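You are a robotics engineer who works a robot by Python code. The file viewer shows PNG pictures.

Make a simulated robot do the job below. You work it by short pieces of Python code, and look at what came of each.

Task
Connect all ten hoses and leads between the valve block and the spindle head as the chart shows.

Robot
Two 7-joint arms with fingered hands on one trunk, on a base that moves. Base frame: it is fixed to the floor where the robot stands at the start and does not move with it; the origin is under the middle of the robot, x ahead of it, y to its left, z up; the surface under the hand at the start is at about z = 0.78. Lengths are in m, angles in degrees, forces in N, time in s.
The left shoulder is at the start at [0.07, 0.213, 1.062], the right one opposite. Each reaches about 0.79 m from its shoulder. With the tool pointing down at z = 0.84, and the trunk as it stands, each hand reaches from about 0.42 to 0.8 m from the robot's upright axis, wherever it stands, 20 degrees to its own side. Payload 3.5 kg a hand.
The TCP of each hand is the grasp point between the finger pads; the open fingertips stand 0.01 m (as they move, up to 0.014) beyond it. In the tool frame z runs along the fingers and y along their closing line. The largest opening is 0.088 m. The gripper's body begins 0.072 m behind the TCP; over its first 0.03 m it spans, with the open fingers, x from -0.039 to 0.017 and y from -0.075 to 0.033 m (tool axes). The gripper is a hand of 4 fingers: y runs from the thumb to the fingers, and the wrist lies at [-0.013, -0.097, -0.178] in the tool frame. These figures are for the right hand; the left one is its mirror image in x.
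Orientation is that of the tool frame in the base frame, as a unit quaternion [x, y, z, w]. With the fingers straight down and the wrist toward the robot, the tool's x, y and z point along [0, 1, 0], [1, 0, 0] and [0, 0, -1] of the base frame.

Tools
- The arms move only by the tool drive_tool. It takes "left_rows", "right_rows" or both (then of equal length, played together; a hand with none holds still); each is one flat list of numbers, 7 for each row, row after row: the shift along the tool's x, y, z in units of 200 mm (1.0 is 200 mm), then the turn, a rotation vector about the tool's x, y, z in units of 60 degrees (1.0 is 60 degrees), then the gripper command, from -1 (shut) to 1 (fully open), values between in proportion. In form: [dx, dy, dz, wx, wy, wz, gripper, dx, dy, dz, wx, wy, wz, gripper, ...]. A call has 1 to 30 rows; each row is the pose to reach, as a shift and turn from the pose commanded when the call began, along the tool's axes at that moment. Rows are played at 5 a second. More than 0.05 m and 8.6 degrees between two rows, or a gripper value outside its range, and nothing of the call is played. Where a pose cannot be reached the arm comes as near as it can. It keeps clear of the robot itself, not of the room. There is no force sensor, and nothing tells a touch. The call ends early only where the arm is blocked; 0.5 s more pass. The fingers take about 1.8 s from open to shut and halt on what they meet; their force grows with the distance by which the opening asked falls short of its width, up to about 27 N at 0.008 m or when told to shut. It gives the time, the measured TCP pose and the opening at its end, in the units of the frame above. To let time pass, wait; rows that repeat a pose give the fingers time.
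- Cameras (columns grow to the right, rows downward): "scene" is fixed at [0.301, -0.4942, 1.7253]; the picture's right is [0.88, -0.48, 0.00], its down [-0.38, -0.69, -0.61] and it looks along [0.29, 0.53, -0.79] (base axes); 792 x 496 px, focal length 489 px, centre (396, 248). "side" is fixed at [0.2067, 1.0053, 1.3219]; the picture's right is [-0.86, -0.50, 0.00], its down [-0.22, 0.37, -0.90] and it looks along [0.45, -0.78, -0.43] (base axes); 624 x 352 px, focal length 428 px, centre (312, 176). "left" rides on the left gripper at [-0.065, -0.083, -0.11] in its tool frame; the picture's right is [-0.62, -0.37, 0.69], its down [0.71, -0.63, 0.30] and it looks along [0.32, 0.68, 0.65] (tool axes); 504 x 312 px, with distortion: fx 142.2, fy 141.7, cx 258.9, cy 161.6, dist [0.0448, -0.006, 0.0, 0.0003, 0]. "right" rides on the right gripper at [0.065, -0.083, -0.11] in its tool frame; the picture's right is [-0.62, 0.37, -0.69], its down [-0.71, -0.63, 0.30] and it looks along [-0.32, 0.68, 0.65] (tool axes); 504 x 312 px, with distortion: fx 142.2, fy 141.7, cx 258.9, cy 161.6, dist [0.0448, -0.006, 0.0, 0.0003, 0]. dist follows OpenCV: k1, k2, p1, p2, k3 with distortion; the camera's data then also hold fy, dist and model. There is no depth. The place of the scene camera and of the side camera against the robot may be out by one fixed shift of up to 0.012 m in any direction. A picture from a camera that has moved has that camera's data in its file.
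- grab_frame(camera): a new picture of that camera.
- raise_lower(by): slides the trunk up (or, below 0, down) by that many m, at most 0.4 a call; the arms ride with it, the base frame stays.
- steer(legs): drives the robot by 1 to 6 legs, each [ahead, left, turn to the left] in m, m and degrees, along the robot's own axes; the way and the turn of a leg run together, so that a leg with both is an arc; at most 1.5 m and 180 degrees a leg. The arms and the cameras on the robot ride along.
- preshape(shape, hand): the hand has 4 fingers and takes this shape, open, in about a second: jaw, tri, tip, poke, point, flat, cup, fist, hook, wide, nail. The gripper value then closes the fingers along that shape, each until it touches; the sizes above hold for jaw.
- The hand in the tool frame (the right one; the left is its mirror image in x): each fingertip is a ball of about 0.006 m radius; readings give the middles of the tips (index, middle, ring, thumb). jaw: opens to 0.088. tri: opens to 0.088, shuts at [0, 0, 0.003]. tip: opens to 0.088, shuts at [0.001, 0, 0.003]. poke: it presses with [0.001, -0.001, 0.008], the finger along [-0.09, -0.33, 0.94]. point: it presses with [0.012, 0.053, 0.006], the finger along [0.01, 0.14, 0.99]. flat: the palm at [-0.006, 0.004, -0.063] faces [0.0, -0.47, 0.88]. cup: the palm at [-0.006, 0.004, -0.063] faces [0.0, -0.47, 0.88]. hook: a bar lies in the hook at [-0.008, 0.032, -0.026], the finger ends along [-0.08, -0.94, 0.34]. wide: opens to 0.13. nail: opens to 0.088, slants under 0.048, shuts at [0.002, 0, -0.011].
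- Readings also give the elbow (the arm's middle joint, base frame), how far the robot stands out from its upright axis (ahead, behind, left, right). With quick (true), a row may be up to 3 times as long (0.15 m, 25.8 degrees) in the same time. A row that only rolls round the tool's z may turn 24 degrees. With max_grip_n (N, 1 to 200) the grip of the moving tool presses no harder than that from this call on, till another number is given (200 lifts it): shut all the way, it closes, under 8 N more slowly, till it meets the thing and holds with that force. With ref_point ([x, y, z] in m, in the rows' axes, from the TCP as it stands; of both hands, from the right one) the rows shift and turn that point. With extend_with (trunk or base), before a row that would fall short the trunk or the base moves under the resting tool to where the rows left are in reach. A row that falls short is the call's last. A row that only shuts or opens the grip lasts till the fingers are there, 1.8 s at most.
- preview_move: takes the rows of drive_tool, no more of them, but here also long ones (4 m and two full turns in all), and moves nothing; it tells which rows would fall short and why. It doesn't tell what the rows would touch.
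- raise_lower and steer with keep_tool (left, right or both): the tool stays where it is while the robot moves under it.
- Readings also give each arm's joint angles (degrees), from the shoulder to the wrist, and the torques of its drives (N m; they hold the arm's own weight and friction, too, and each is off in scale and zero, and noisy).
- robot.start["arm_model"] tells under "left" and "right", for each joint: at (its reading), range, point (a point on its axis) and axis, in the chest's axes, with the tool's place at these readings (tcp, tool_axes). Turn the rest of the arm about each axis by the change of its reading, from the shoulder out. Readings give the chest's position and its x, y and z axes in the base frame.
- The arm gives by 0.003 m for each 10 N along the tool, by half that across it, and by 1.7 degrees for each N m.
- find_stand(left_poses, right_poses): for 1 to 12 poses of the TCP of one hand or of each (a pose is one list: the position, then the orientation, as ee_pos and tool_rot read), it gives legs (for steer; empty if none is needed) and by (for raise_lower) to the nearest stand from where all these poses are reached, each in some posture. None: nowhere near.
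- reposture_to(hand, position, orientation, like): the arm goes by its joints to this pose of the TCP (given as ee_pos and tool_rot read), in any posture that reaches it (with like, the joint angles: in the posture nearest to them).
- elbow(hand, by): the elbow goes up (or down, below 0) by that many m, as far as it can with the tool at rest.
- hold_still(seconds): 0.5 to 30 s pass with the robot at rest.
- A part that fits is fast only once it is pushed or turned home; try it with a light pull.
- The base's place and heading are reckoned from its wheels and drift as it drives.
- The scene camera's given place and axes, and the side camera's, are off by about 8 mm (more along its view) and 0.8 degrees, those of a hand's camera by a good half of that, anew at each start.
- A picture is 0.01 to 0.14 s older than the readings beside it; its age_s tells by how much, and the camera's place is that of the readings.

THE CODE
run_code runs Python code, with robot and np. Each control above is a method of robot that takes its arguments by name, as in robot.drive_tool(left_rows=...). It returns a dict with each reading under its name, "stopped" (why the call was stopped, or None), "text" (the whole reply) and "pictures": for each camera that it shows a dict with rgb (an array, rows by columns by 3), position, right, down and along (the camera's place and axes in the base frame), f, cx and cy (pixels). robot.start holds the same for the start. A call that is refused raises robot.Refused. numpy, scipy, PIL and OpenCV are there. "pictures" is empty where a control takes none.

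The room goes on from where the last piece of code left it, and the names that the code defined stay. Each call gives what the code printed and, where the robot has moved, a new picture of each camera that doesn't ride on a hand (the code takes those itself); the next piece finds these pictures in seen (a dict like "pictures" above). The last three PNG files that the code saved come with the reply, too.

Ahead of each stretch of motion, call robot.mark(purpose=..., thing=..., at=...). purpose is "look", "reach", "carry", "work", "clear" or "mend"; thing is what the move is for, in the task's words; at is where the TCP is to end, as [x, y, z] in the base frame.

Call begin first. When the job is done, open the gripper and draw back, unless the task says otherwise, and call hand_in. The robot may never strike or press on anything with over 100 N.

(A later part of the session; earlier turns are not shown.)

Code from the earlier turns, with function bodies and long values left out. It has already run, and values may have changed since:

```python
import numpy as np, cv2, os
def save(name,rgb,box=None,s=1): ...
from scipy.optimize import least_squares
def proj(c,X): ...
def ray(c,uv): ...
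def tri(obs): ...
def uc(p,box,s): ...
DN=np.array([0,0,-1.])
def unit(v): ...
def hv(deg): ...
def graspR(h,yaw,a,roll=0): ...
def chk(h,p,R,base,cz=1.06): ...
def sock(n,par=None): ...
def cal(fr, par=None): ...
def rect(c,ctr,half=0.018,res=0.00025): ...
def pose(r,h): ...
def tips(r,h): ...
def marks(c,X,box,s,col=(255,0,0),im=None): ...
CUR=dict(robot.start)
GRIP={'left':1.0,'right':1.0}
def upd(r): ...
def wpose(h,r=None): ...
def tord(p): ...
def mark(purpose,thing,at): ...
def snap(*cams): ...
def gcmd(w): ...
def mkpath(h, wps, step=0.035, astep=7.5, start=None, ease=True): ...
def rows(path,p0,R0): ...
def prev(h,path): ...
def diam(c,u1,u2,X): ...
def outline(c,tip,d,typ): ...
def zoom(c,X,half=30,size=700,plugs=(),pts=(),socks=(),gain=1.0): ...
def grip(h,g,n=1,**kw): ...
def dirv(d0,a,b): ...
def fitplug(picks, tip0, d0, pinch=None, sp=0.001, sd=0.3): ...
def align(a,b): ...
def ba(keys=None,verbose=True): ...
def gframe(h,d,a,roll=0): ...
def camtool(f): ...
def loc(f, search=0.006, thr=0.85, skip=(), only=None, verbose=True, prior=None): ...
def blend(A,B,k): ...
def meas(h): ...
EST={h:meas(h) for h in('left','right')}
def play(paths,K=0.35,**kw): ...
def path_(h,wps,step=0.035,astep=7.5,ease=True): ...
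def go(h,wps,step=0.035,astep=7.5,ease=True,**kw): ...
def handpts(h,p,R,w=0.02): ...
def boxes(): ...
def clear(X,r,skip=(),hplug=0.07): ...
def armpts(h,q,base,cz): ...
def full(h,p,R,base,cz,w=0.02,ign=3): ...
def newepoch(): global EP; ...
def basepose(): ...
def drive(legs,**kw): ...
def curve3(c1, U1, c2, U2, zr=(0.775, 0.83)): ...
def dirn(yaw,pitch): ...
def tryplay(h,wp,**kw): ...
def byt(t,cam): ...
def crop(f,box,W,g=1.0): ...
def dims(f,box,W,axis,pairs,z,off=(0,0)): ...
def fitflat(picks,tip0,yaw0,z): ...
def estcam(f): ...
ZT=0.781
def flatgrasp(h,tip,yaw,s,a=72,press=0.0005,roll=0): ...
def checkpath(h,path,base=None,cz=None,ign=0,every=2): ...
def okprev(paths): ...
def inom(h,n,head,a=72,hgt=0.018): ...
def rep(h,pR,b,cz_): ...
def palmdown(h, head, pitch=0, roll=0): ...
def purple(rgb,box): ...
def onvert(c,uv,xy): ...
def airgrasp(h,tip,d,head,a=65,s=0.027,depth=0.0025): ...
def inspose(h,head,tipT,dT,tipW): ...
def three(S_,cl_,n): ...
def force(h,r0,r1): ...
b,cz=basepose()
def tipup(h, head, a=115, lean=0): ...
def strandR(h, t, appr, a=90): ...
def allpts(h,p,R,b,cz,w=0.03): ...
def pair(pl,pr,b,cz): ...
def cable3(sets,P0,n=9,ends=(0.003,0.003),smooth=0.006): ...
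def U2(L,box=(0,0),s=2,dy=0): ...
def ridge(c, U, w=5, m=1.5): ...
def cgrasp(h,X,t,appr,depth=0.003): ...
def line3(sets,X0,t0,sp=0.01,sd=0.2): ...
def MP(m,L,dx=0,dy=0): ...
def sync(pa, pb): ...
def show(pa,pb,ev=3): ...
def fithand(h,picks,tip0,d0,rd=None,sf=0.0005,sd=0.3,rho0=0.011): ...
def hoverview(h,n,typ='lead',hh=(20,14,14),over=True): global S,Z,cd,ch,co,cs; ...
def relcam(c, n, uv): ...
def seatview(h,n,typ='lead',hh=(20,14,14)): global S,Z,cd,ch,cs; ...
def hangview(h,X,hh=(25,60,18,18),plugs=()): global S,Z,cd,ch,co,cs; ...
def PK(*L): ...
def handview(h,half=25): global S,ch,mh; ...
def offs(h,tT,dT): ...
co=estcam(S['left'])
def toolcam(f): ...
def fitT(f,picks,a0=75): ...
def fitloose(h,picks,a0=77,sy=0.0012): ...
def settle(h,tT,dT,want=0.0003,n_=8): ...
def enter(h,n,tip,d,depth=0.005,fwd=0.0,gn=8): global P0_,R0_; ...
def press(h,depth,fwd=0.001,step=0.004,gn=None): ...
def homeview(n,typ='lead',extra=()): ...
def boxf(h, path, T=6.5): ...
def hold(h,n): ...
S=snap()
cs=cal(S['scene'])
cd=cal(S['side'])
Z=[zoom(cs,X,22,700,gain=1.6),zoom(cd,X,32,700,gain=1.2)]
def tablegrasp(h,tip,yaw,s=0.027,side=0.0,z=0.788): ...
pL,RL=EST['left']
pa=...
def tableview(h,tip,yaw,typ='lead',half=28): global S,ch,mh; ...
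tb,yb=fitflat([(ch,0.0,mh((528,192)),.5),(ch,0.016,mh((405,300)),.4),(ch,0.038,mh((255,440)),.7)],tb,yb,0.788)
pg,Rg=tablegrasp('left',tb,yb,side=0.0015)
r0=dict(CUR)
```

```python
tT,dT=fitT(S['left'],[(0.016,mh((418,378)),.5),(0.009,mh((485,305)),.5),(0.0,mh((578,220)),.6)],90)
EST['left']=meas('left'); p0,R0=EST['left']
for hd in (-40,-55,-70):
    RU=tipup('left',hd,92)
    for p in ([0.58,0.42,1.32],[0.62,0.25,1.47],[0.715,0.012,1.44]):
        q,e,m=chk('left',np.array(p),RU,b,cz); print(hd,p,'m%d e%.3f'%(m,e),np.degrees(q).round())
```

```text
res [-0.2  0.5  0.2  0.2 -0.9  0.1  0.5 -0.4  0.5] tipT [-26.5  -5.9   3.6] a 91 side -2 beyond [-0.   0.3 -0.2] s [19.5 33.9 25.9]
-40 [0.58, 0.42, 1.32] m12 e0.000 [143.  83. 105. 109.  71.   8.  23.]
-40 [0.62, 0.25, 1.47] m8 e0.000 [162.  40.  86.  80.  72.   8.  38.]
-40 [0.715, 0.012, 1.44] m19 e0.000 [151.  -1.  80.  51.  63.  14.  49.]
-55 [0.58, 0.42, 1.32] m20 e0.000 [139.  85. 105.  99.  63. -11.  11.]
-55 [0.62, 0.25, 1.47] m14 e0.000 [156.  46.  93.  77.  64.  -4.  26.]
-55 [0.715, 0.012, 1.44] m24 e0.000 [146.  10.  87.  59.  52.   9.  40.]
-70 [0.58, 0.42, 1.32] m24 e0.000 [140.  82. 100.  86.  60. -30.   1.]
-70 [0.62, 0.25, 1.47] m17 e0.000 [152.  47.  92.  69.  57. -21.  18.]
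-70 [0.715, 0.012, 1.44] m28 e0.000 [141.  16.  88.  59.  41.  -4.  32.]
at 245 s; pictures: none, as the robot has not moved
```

```python
RU=tipup('left',-60,92); B=lambda k:blend((p0,R0),(p0,RU),k)[1]
pa=path_('left',[(p0+[0.002,0.002,0.03],B(0.03),None),(np.array([0.60,0.415,0.92]),B(0.35),None),(np.array([0.635,0.43,1.05]),B(0.75),None),(np.array([0.60,0.42,1.24]),RU,None),(np.array([0.585,0.41,1.385]),RU,None)],step=0.03)
checkpath('left',pa,ign=3)
if okprev({'left':pa}):
    mark('carry','black lead',pa[-1][0]); play({'left':pa}); print(CUR['left_fingertips'])
```

```text
left rows 26 min margin 16 ikerr 0.000 closest 0.024 ('th1', 'table', 0)
left at [0.5831 0.4131 1.381 ] err mm [-1.9  3.1 -4. ] deg [-0.2 -0.1 -0.3] open 0.0042 q [156  72  90  80  65 -20   6] t 250.9
[[-0.0074, 0.0059, 0.0039], [0.0071, 0.0066, 0.0032], [0.0211, -0.0037, -0.0547], [-0.0004, -0.015, 0.003]]
at 251 s; pictures: scene, side
```

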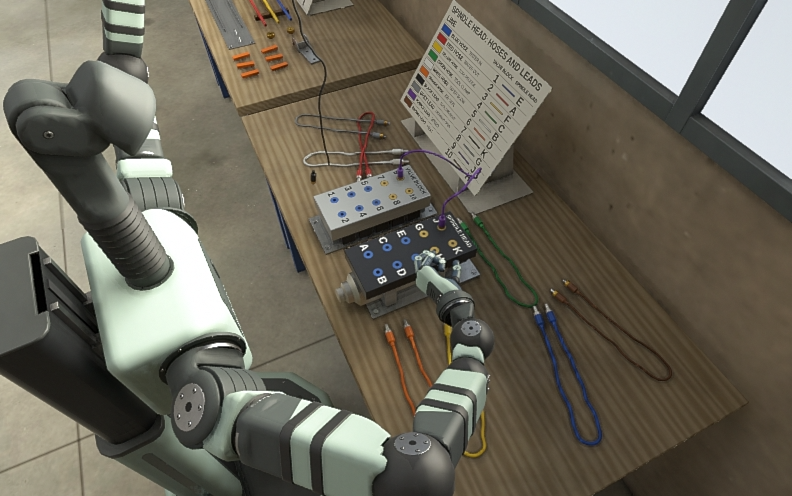

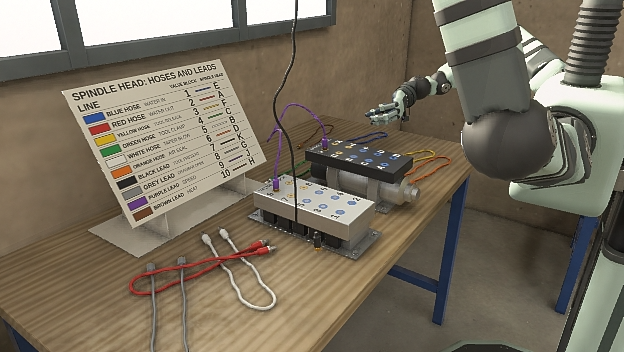

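```python
S=snap(); save('a.png',np.hstack([cv2.resize(S['side']['rgb'][130:300,220:390],None,fx=4,fy=4,interpolation=cv2.INTER_CUBIC),cv2.resize(S['scene']['rgb'][60:230,250:420],None,fx=4,fy=4,interpolation=cv2.INTER_CUBIC)]))
save('b.png',S['left']['rgb'],s=2)
```

```text
at 256 s; pictures: a.png, b.png
```

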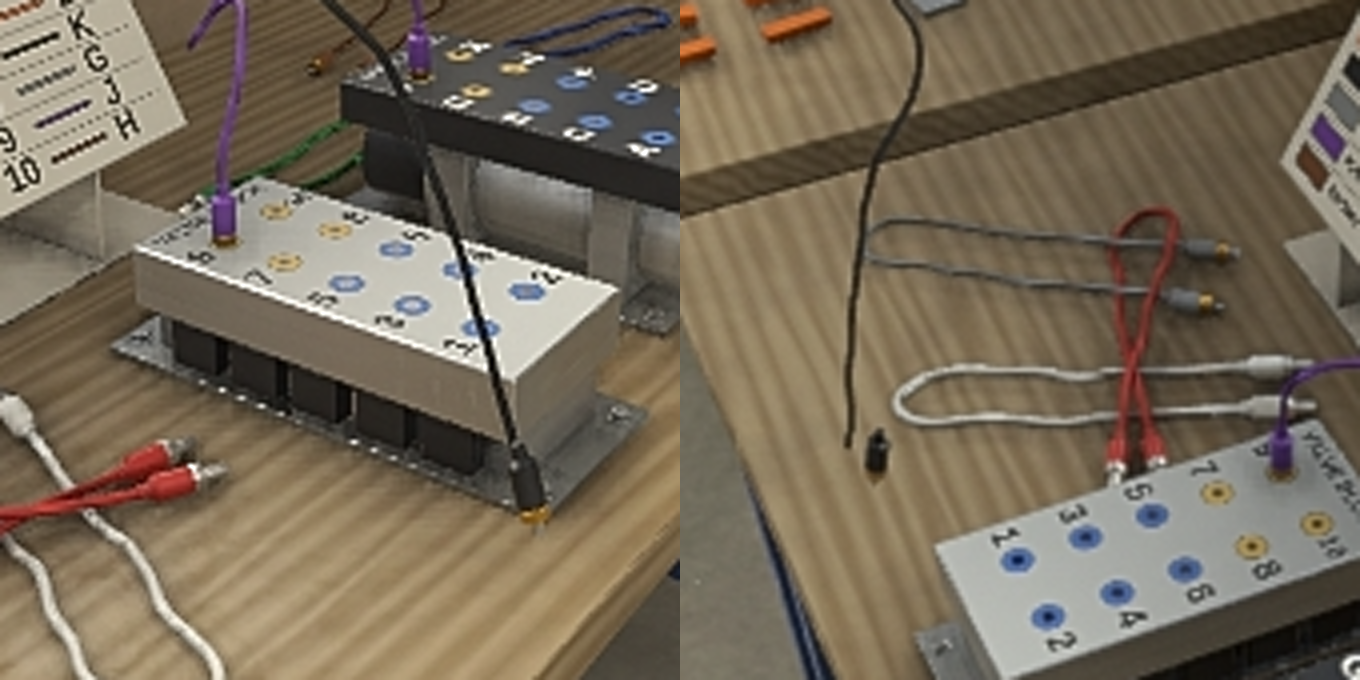

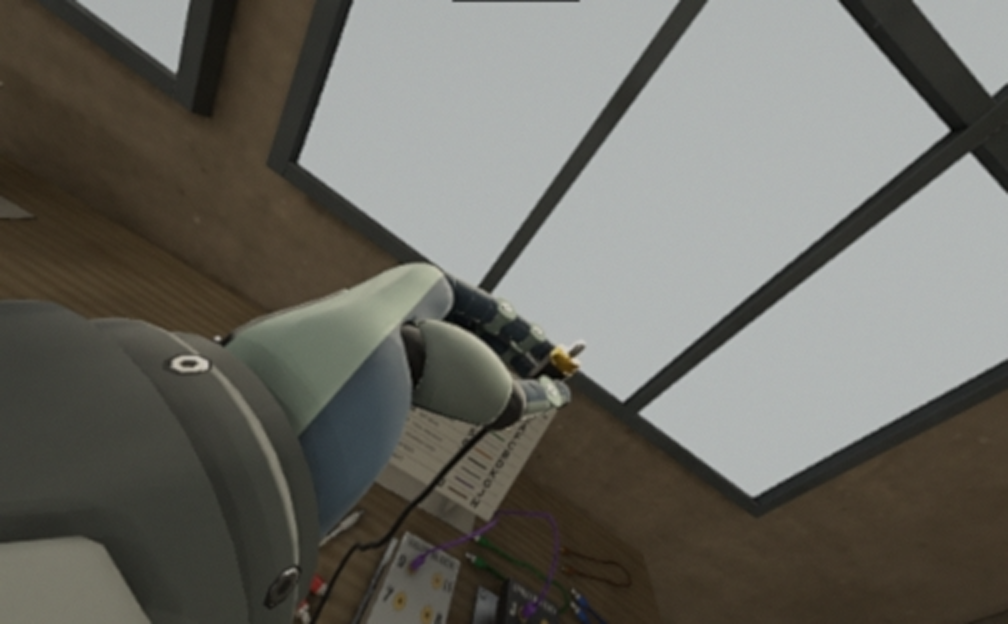

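```python
cs=cal(S['scene']); cd=cal(S['side'])
X,e=tri([(cd,uc((529,490),(220,130),4)),(cs,uc((877-680,457),(250,60),4))]); print(X,e,EST['left'][0]-X)
X2,e=tri([(cd,np.array([317,240.])),(cs,np.array([313,177.]))]); print(X2,e)
handview('left')
```

```text
[0.5002 0.3947 0.8604] [array([-10.0957,  -6.0222]), array([-6.5838,  5.7759])] [0.0841 0.0164 0.5232]
[0.5543 0.3894 0.8507] [array([1.125 , 0.7062]), array([ 0.7073, -0.7381])]
at 260 s; pictures: a.png
```

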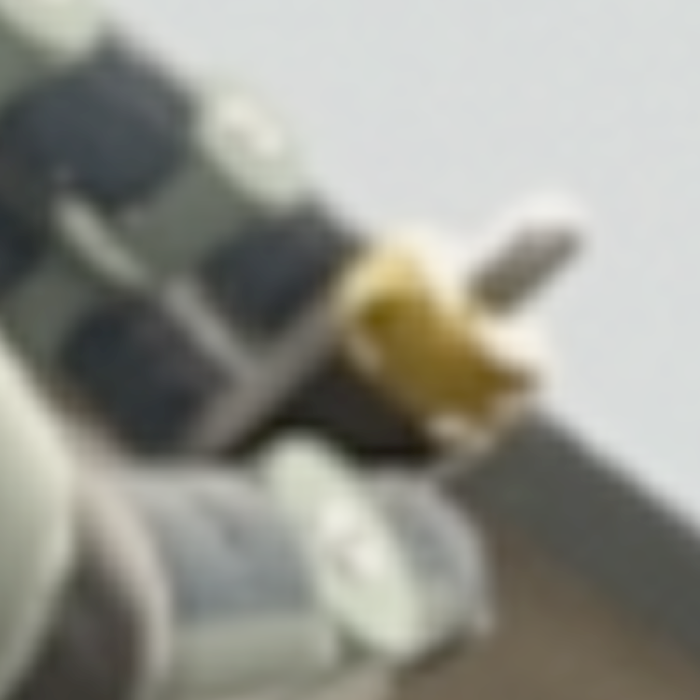

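```python
RU2=tipup('left',-65,92)
pa=path_('left',[(np.array([0.59,0.37,1.455]),None,None),(np.array([0.62,0.22,1.49]),None,None),(np.array([0.665,0.04,1.485]),RU2,None)],step=0.04,ease=False)
pa=boxf('left',pa); checkpath('left',pa)
if okprev({'left':pa}):
    mark('carry','black lead, its hanging plug over the spindle head',pa[-1][0]); play({'left':pa})
TR=[]
for i in range(5):
    f=snap('scene','side'); TR.append(f)
save('a.png',np.hstack([f['scene']['rgb'][170:310,330:480] for f in TR]),s=2.2)
```

```text
left rows 17 min margin 14 ikerr 0.000 closest 0.365 ('ringA', 'chart', 16)
left at [0.6635 0.0425 1.4843] err mm [-1.5  2.5 -0.7] deg [-0.1 -0.   0. ] open 0.0032 q [150  18  93  60  54  -3  33] t 268.0
at 270 s; pictures: scene, side, a.png
```

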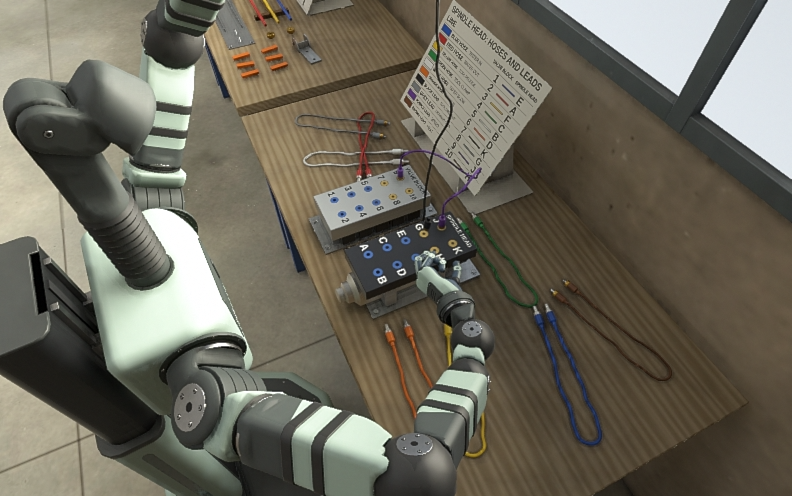

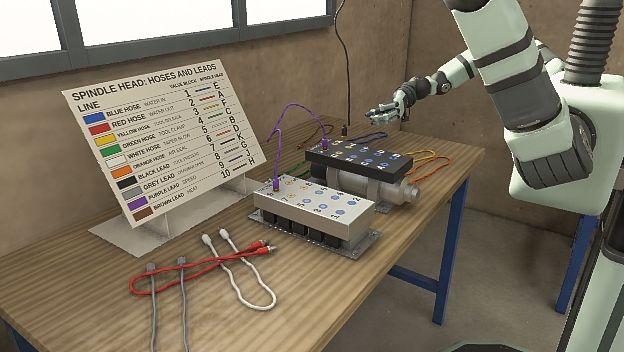

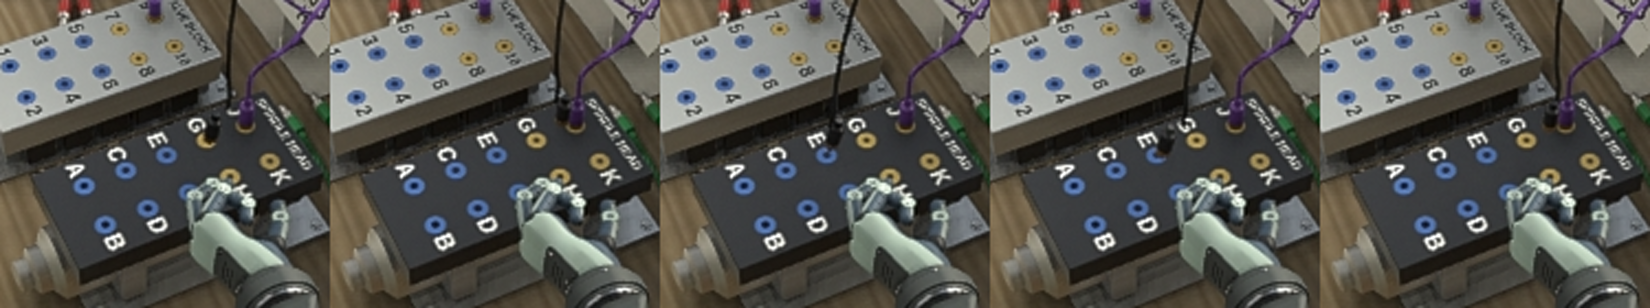

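```python
mark('carry','black lead, its hanging plug onto the spindle top',[0.695,0.03,1.453])
go('left',[(np.array([0.685,0.033,1.462]),None,None),(np.array([0.695,0.03,1.453]),None,None)],step=0.005)
```

```text
left at [0.6944 0.0309 1.4535] err mm [-0.6  0.9  0.5] deg [ 0.1  0.  -0. ] open 0.0032 q [145  19  92  63  49   1  33] t 273.0
at 273 s; pictures: scene, side
```

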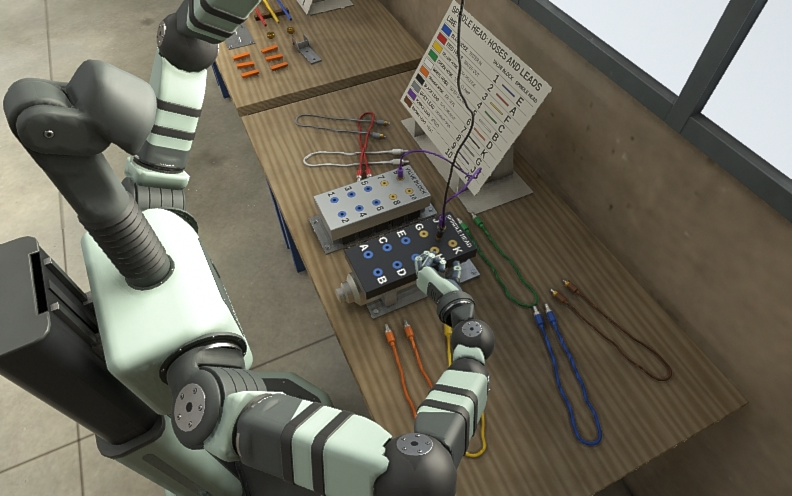

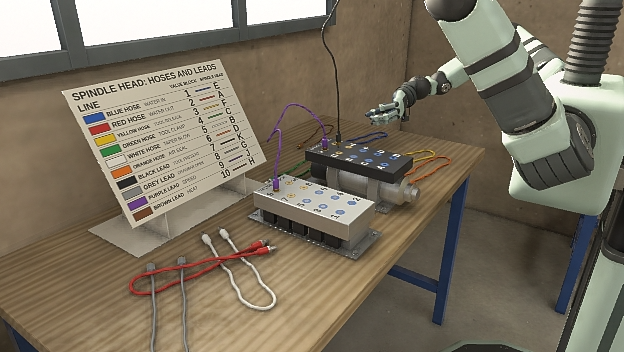

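```python
X=np.array([0.695,0.03,0.918]); hangview('right',X,hh=(40,20,26,22))
```

```text
no sockets seen
at 273 s; pictures: a.png
```

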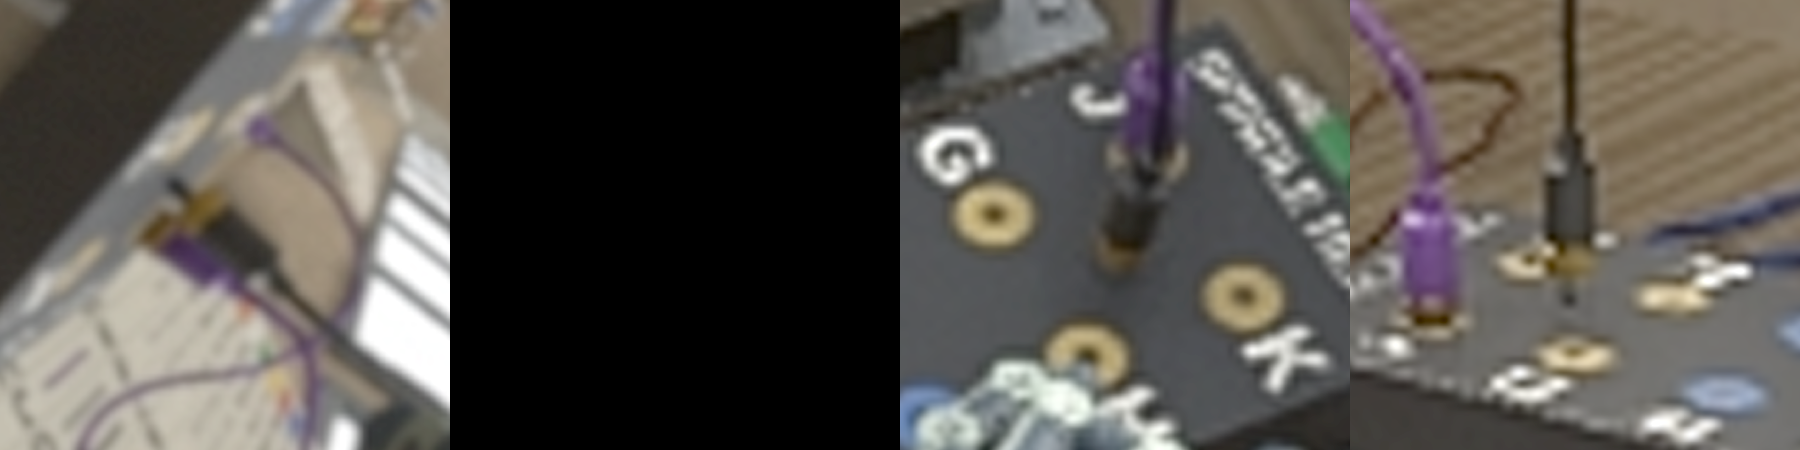

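```python
def fitstand(picks,tip0,d0=DN,z=None,sz=0.0004,sd=0.4):
    def res(x):
        tip=x[:3]; d=dirv(d0,x[3],x[4]); r=[x[3]/sd,x[4]/sd]+list((tip-tip0)/0.03)+[0 if z is None else (tip[2]-z)/sz]
        for c,s,uv,sg in picks:
            if s is not None: r+=list((proj(c,tip-s*d)[0]-uv)/sg)
            else:
                a,b=proj(c,np.array([tip,tip-0.04*d])); t=unit(b-a); r.append(((uv-a)@[-t[1],t[0]])/sg)
        return np.array(r)
    s=least_squares(res,np.r_[tip0,0,0],x_scale=[.001]*3+[.03]*2); sdv=np.sqrt(np.diag(np.linalg.inv(s.jac.T@s.jac))); d=dirv(d0,s.x[3],s.x[4])
    print('res',s.fun[5:].round(1),'sd mm',(sdv[:3]*1000).round(1),'deg',np.degrees(sdv[3:]).round(1),'tip',s.x[:3].round(4),'d',d.round(3),'lean %.0f'%np.degrees(np.arccos(-d[2])))
    return s.x[:3],d
def redraw(tip,d,typ='lead',hh=(25,60,18,18)):
    X=tip-0.024*d; save('a.png',np.hstack([zoom(c,X,k,450,gain=1.4,plugs=[(tip,d,typ)])[0] for c,k in zip((ch,co,cs,cd),hh)]))
picks=PK((0,0.0,171,183,0.6),(0,0.016,208,216,0.5),(0,0.038,260,263,0.8),(0,None,285,290,0.6),(2,0.012,1118,252,0.7),(2,0.038,1141,185,0.8),(3,0.0,1569,303,0.5),(3,0.016,1570,245,0.5),(3,None,1571,150,0.4))
tip,d=fitstand(picks,X-[0,0,0.022],z=0.8968); redraw(tip,d)
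for hd in (30,40,50):
    pg,Rg=airgrasp('right',tip,d,hd,77,0.027,0.001); print(hd,pg,rep('right',(pg,Rg),b,cz),rep('right',inom('right','K',hd,77,0.016),b,cz))
```

```text
res [-0.9 -0.5 -1.1  0.9  0.9  1.4  1.9  0.2  1.  -1.4  0.6 -0.4  0.4  0.6  0.4  0.4 -0.6] sd mm [0.7 1.3 0.3] deg [1.5 2.6] tip [0.6956 0.033  0.8964] d [-0.078  0.119 -0.99 ] lean 8
30 [0.6956 0.0296 0.924 ] m20 0.020 th3/spindle m19 0.020 th2/spindle
40 [0.6957 0.0292 0.9239] m22 0.020 th2/spindle m21 0.020 th2/spindle
50 [0.6958 0.0288 0.9239] m25 0.019 th2/spindle m25 0.020 th2/spindle
at 273 s; pictures: a.png
```

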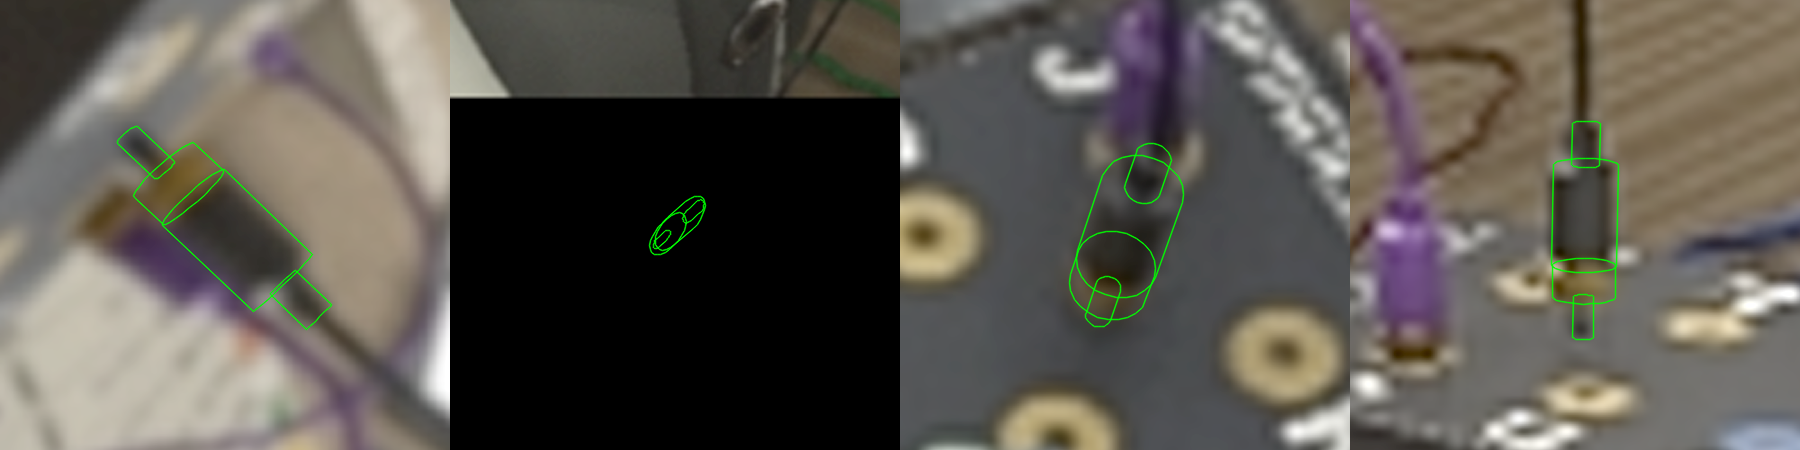

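```python
def closein(h,tip,d,hd,a=77,s=0.027,dia=0.014,thing='plug',via=(),back=0.03,w=0.03):
    pg,Rg=airgrasp(h,tip,d,hd,a,s,0.001); n_=unit(hv(hd)-(hv(hd)@d)*d)
    pa=path_(h,list(via)+[(pg-back*n_,Rg,gcmd(w))],step=0.03,astep=7.5,ease=True)[:-1] if back else []
    st=pa[-1][:2] if pa else EST[h]; g0=GRIP[h]; GRIP[h]=pa[-1][2] if pa else g0
    pa+=mkpath(h,[(pg,Rg,gcmd(w-0.004)),(pg,Rg,gcmd(dia+0.004))],0.012,5,start=st,ease=False); GRIP[h]=g0
    if checkpath(h,pa,ign=3)>0.002 and okprev({h:pa}):
        mark('reach',thing,pg); play({h:pa},max_grip_n=8); print(CUR[h+'_fingertips']); handview(h)
closein('right',tip,d,40,thing='hanging black plug')
```

```text
right rows 9 min margin 8 ikerr 0.000 closest 0.017 ('th1', 'spindle', 8)
right at [0.6964 0.0295 0.9238] err mm [ 0.8  0.3 -0.1] deg [ 0.   0.1 -0.1] open 0.019 q [ 104   35   40   92  -41  -23 -158] t 276.1
[[0.008, 0.0153, 0.0026], [-0.0065, 0.0155, 0.0029], [-0.0214, -0.0064, -0.0475], [0.0001, -0.0156, 0.0022]]
at 276 s; pictures: scene, side, a.png
```

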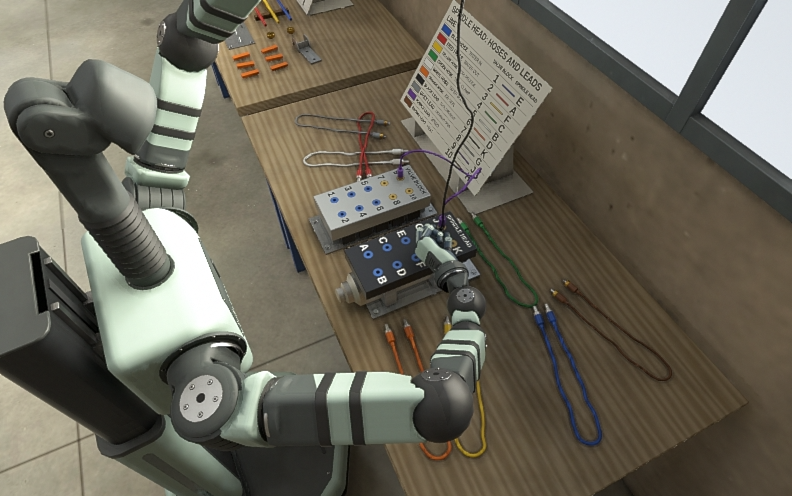

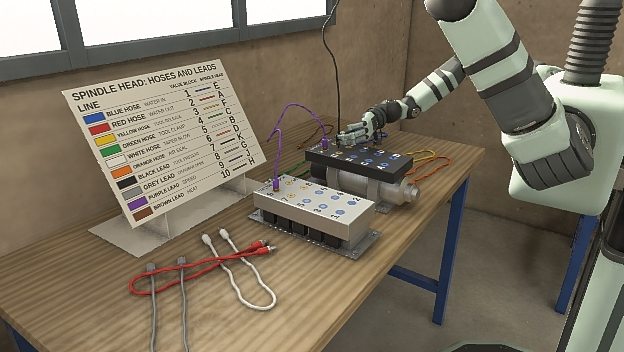

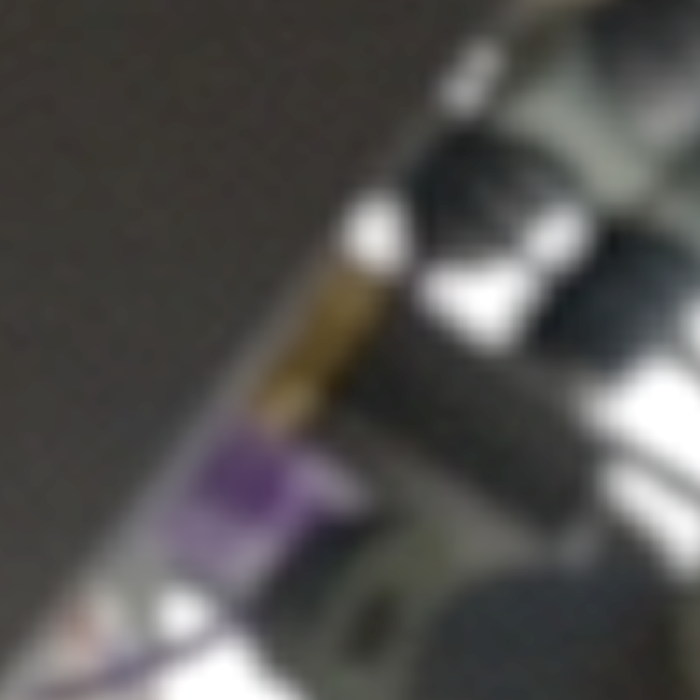

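```python
tT,dT=fitloose('right',[(0.016,mh((352,361)),.5),(0.038,mh((572,525)),.8)],sy=0.0015)
p,R=EST['right']; print('world fit says',(R.T@(tip-p)*1000).round(1),(R.T@d).round(2))
```

```text
res [ 0.2 -0.2 -0.2  0.3  0.5] tipT [22.6 -0.6  8.4] a 80 side -2
tips beyond the axis mm [-3.  -0.1 -2.2] at s [15.9 30.1 22.7]
world fit says [26.6 -0.9  7.8] [ 0.97 -0.    0.23]
at 276 s; pictures: none, as the robot has not moved
```

```python
cs=cal(S['scene']); cd=cal(S['side']); X=tip-0.024*d
save('a.png',np.vstack([np.hstack([zoom(c,X,k,450,gain=1.6,plugs=pl)[0] for c,k in((ch,22),(cs,16),(cd,14))]) for pl in ([(tip,d,'lead')],[(p+R@tT,R@dT,'lead')])]))
```

```text
at 276 s; pictures: a.png
```

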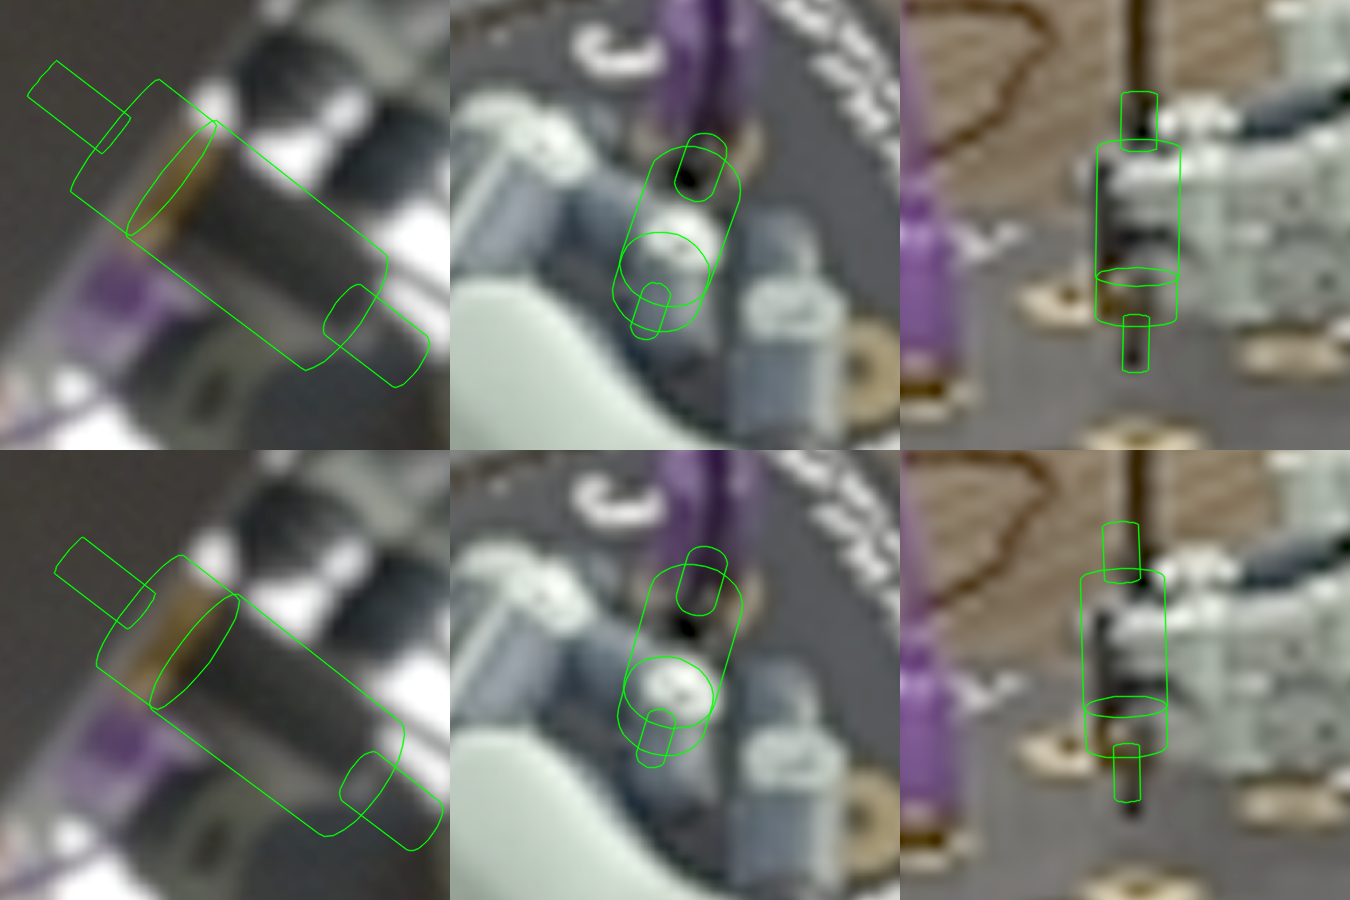

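```python
tT=0.5*(tT+R.T@(tip-p)); dT=unit(dT+R.T@d)
tT=settle('right',tT,dT,want=0.0005); p,R=EST['right']
# lift off the top and over K in one go; the left hand follows with the lead
pH_,RH_=inspose('right',40,tT,dT,sock('K')+[0,0,0.013])
pb=path_('right',[(p+[0.003,-0.003,0.009],None,None),(pH_,RH_,None)],step=0.009,astep=4)
pa=path_('left',[(EST['left'][0]+[0.02,-0.018,-0.008],None,None)],step=0.008)
pa,pb=sync(pa,pb)
mark('carry','black plug to spindle socket K',pH_)
if okprev({'left':pa,'right':pb}): play({'left':pa,'right':pb})
hoverview('right','K')
```

```text
shift mm [-0.3  0.   1.5]
right at [0.697  0.0298 0.9242] err mm [-0.2 -0.6  0.3] deg [ 0.  -0.  -0.1] open 0.0189 q [ 104   35   40   92  -41  -23 -158] t 276.5
right open 0.0086 tips [[0.0069, 0.0088, 0.004], [0.0002, -0.013, 0.0013]] t 278.2
[[0.0069, 0.0088, 0.004], [-0.0072, 0.0103, 0.0034], [-0.0208, -0.0067, -0.0513], [0.0002, -0.013, 0.0013]]
left at [0.7147 0.0135 1.4436] err mm [-0.1  1.1 -1.6] deg [-0.  0.  0.] open 0.0032 q [143  15  91  59  47   2  32] t 279.9
right at [0.7186 0.0099 0.935 ] err mm [ 0.9  0.4 -0.1] deg [-0.1 -0.  -0.1] open 0.0086 q [ 107   35   40   89  -38  -27 -160] t 279.9
no sockets seen
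[[0.0069, 0.0088, 0.004], [-0.0072, 0.0103, 0.0034], [-0.0212, -0.004, -0.0547], [0.0002, -0.013, 0.0013]]
at 280 s; pictures: scene, side, a.png
```

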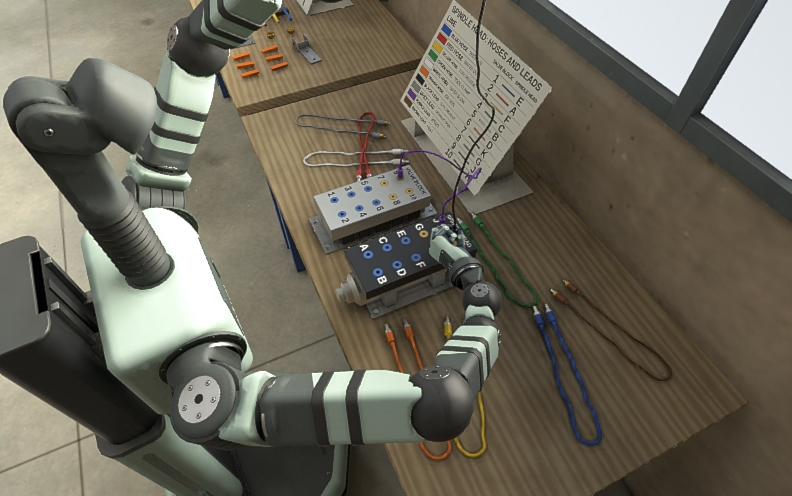

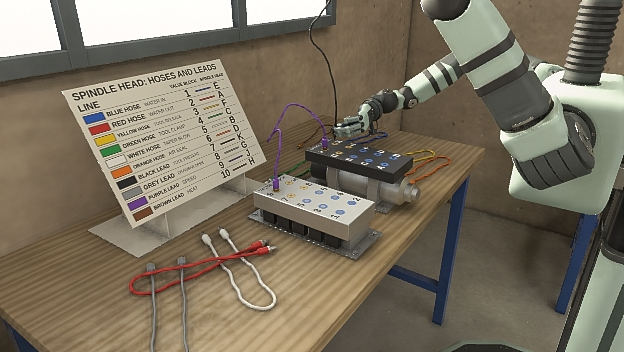

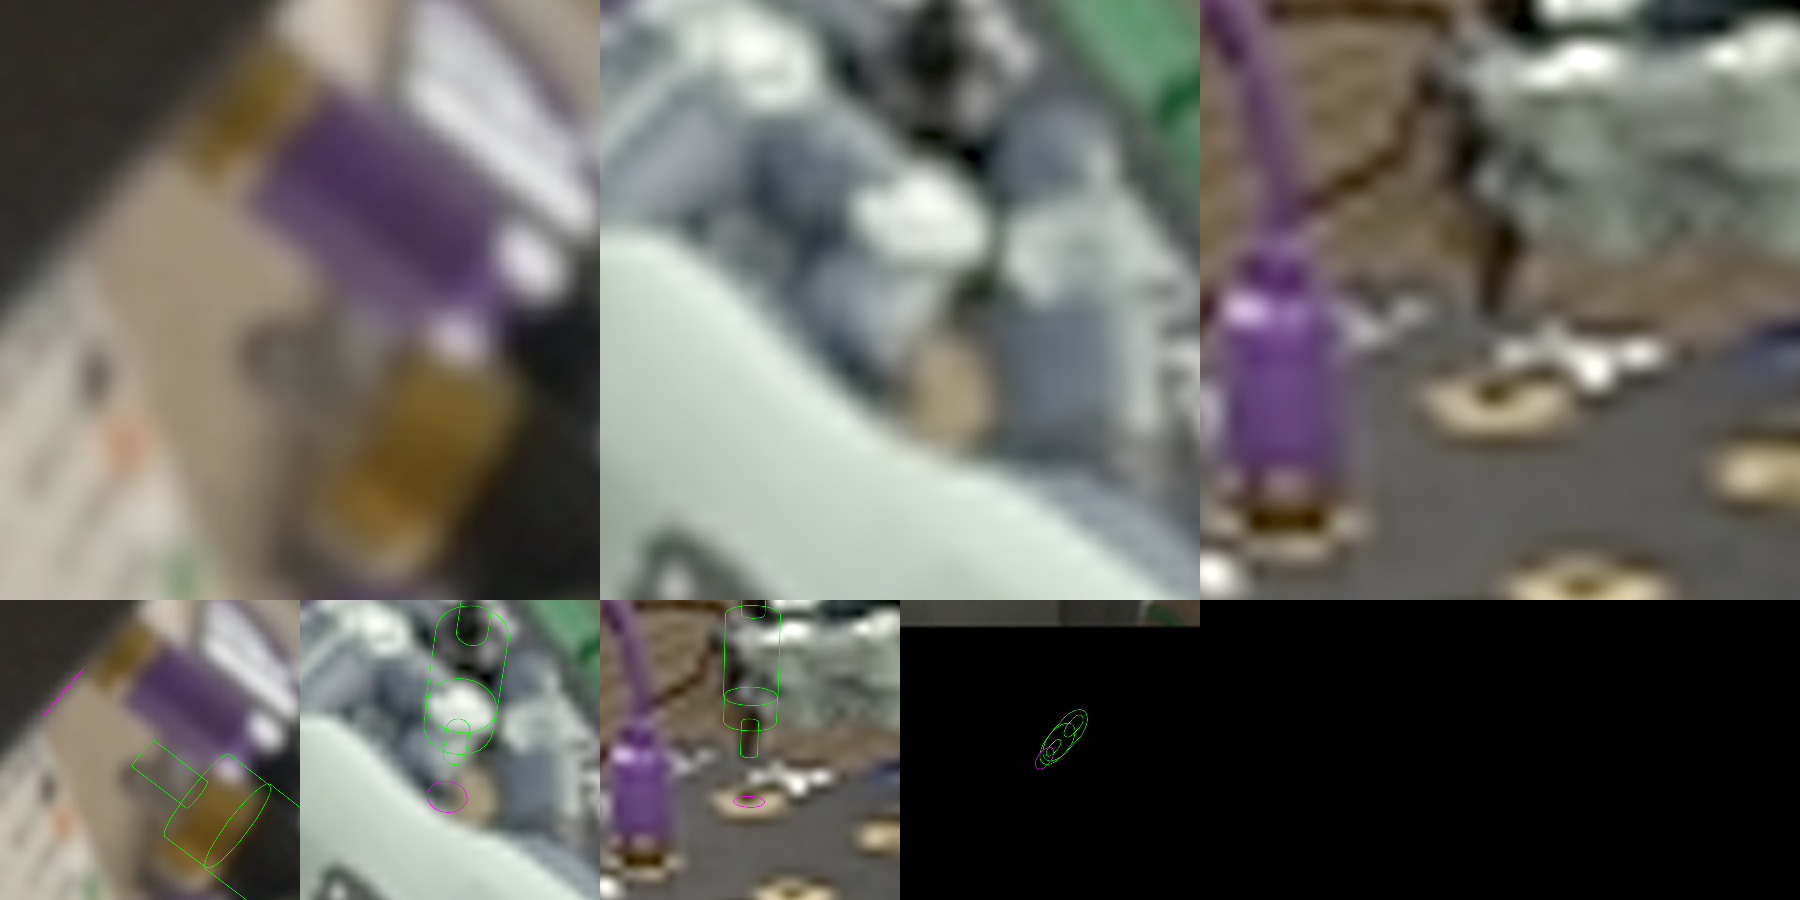

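```python
def refshift(h,c,refs,k=0.7):
    # refs: (world point, pixel); moves the tool estimate across the line of sight
    sh=np.mean([ (lambda r,e:e-(e@r)*r)(ray(c,uv)[0],X-c['position']) for X,uv in refs],0); print('ref shift mm',(sh*1000).round(1))
    EST[h]=(EST[h][0]+k*sh,EST[h][1]); return estcam(S[h])
ch=refshift('right',estcam(S['right']),[(sock('J')+[0,0,0.007],Z[0][1]((283,150)))])
p,R=EST['right']; cd2=relcam(cd,'K',Z[2][1]((298,403)))
tip,d,tT,dT=fithand('right',[(ch,0.016,Z[0][1]((470,490)),0.4),(ch,0.009,Z[0][1]((372,428)),0.4),(ch,0.0,Z[0][1]((250,345)),0.4),(cd2,None,Z[2][1]((295,290)),0.3),(cs,None,Z[1][1]((335,45)),0.5)],p+R@tT,R@dT)
print((tip-sock('K'))*1000); offs('right',tT,dT)
```

```text
ref shift mm [-1.9  0.6 -2. ]
res [-0.3  0.5 -0.2 -1.7 -1.3  0.2 -0.2  1.4  1.4  0.   0.2] rho 0.0113 sd mm [0.5 1.  0.3] deg [1.3 2.9]
tipT [24.2 -4.3  7.2] a 78 side -6 tip [0.7209 0.0086 0.9084] d [ 0.059 -0.061 -0.996]
[ 1.8419 -1.6128 11.9865]
tips beyond the axis mm [ 0.7  3.  -1.1] at s [18.9 32.9 23.7]
at 280 s; pictures: none, as the robot has not moved
```

```python
enter('right','K',tip+[-0.0002,0.0003,0],d,depth=0.006); S=snap(); homeview('K')
```

```text
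right at [0.7176 0.0117 0.9201] err mm [1.5 1.3 4.3] deg [ 0.4 -0.2  0.1] open 0.0085 q [ 102   35   41   86  -40  -28 -159] t 281.1
force (array([-0.1, -0.8, -4.7]), array([-0.5, -0.1,  0.2, -0.4, -0. , -0. ,  0. ])) [[0.0069, 0.0088, 0.004], [-0.0072, 0.0103, 0.0034], [-0.0212, -0.004, -0.0547], [-0.0015, -0.0125, 0.0017]]
at 281 s; pictures: scene, side, a.png
```

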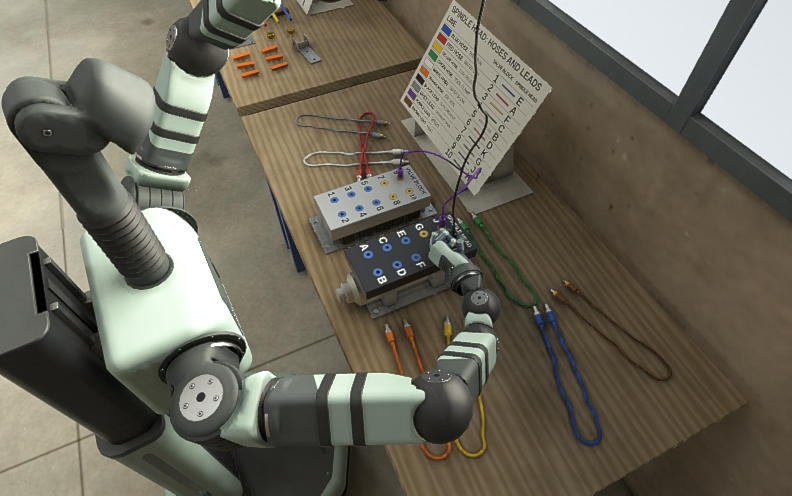

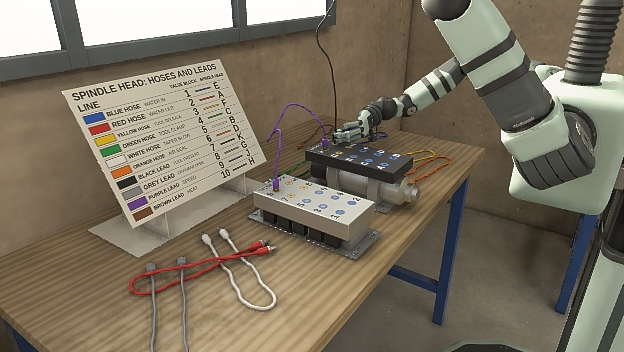

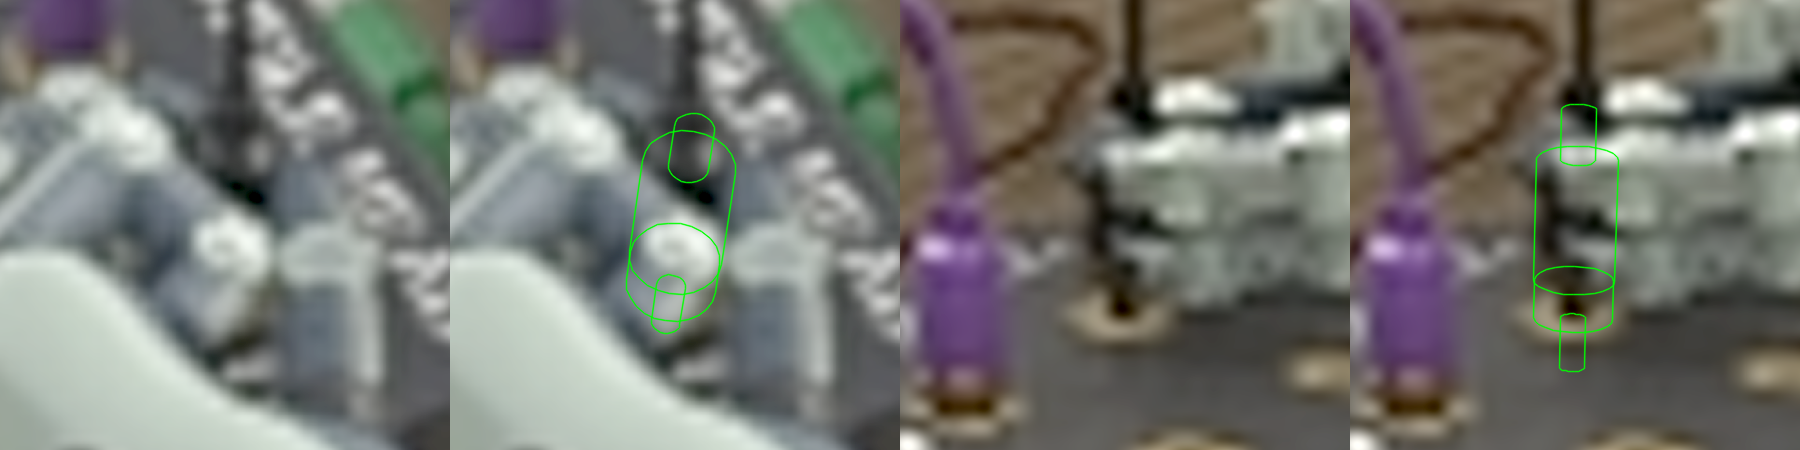

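```python
def press(h,depth,fwd=0.0,step=0.004,gn=None):
    R=EST[h][1]; f=unit(R[:,2]*[1,1,0]); p=P0_-[0,0,depth]+fwd*f; pa=path_(h,[(p,R,None)],step=step,ease=False)
    r=upd(robot.drive_tool(**{h+'_rows':rows(pa,*EST[h])},**({'max_grip_n':gn} if gn else {}))); EST[h]=(p,R)
    F=force(h,R0_,CUR)[0]; dep=(P0_-meas(h)[0])*1000
    print('cmd %.0f'%(depth*1000),'force',F,'depth',dep.round(1),'open',CUR[h+'_opening'],(np.array(CUR[h+'_fingertips'])[[0,1,3]]*1000).round(1).tolist(),'t',CUR['time_s']); return F,dep
def held(h):
    T=np.array(CUR[h+'_fingertips']); return (T[0,1]+T[1,1])/2-T[3,1]>0.016
F,dep=press('right',0.013,gn=18)
if -F[2]<13.5 and held('right'):
    F,dep=press('right',0.0205)
    if held('right'): press('right',0.005,step=0.005)
S=snap(); homeview('K')
```

```text
cmd 13 force [-0.1 -2.8 -9.4] depth [-0.5 -0.8  5.6] open 0.0074 [[7.4, 8.0, 4.5], [-7.9, 10.0, 2.7], [-2.3, -11.3, 2.3]] t 281.9
cmd 20 force [  0.3  -3.4 -17.9] depth [-1.1 -1.2  8.2] open 0.0071 [[8.1, 8.2, 4.0], [-5.2, 9.2, 2.8], [-3.7, -10.6, 1.8]] t 283.0
cmd 5 force [-3.3 -0.7  3.3] depth [-2.5  0.6  5.5] open 0.0059 [[7.7, 7.3, 4.0], [-8.5, 8.0, 2.8], [0.2, -12.4, 3.4]] t 284.2
at 284 s; pictures: scene, side, a.png
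```

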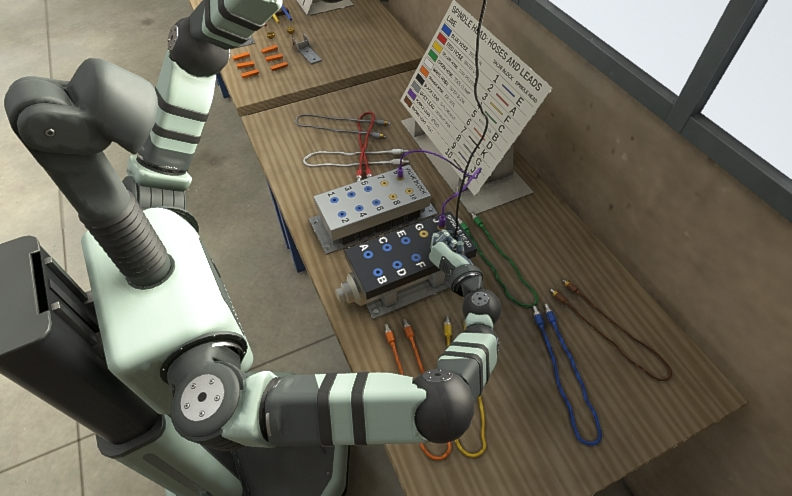

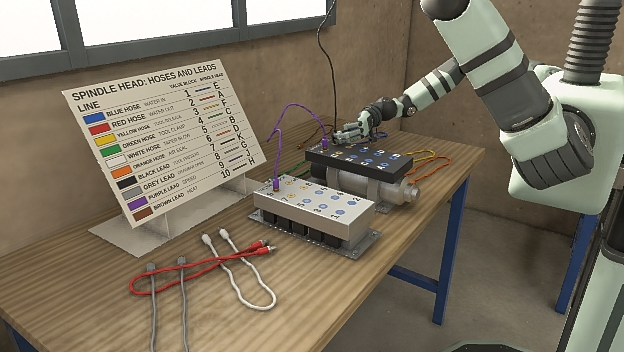

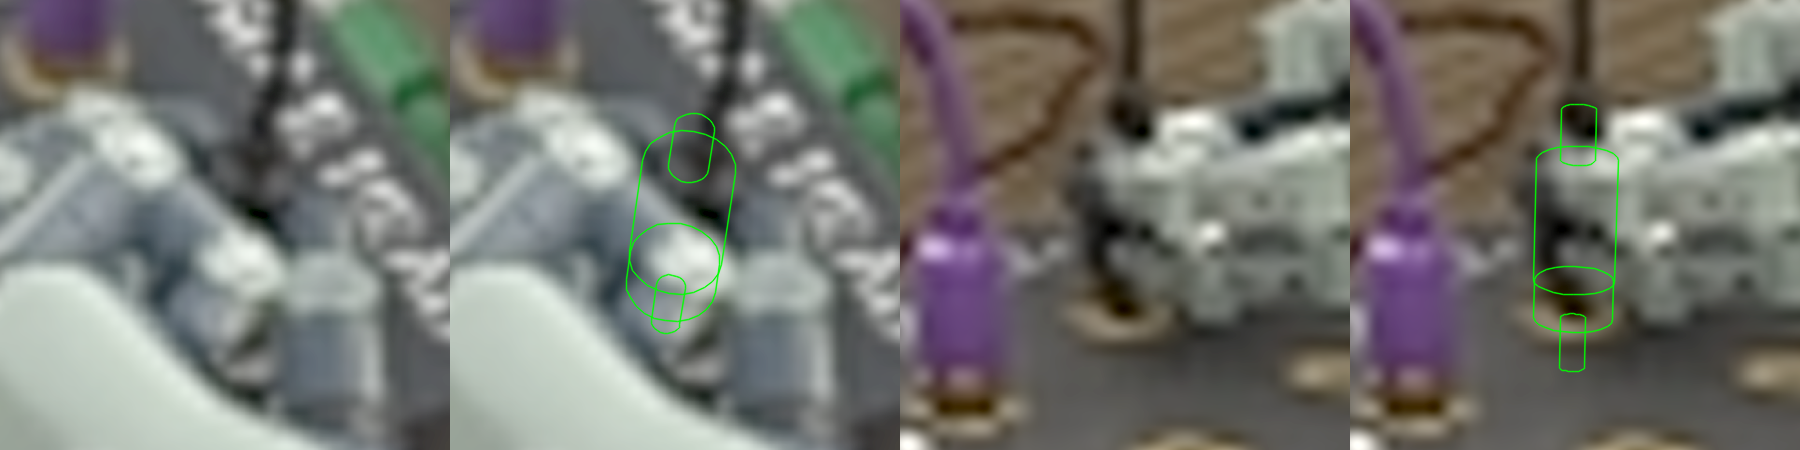

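```python
pR,RR=meas('right'); back=-unit(RR[:,2]*[1,1,0])
mark('clear','black plug at spindle socket K',pR+0.03*back+[0,0,0.025])
grip('right',gcmd(0.03)); EST['right']=meas('right'); pR,RR=EST['right']
go('right',[(pR+0.028*back+[0,0,0.028],RR,None)],step=0.014)
S=snap(); g=loc(S['right'],prior=EST['right'],thr=0.75,skip=('K',)); ch=cal(g)
X=sock('K')+[0,0,0.012]; home=[(sock(n)-[0,0,0.009],DN,'lead') for n in 'JK']
save('a.png',np.hstack([zoom(ch,X,28,600,gain=1.5)[0],zoom(ch,X,28,600,gain=1.5,plugs=home)[0],zoom(cal(S['side']),X,16,600,gain=1.4)[0]]))
```

```text
right open 0.0288 tips [[0.0074, 0.0216, 0.0047], [-0.0003, -0.0223, 0.0039]] t 286.0
right at [ 0.6959 -0.008   0.9463] err mm [-0.6 -0.2  0.8] deg [ 0.1  0.1 -0.1] open 0.0289 q [ 110   40   37   94  -39  -27 -159] t 287.6
no sockets seen
at 288 s; pictures: scene, side, a.png
```

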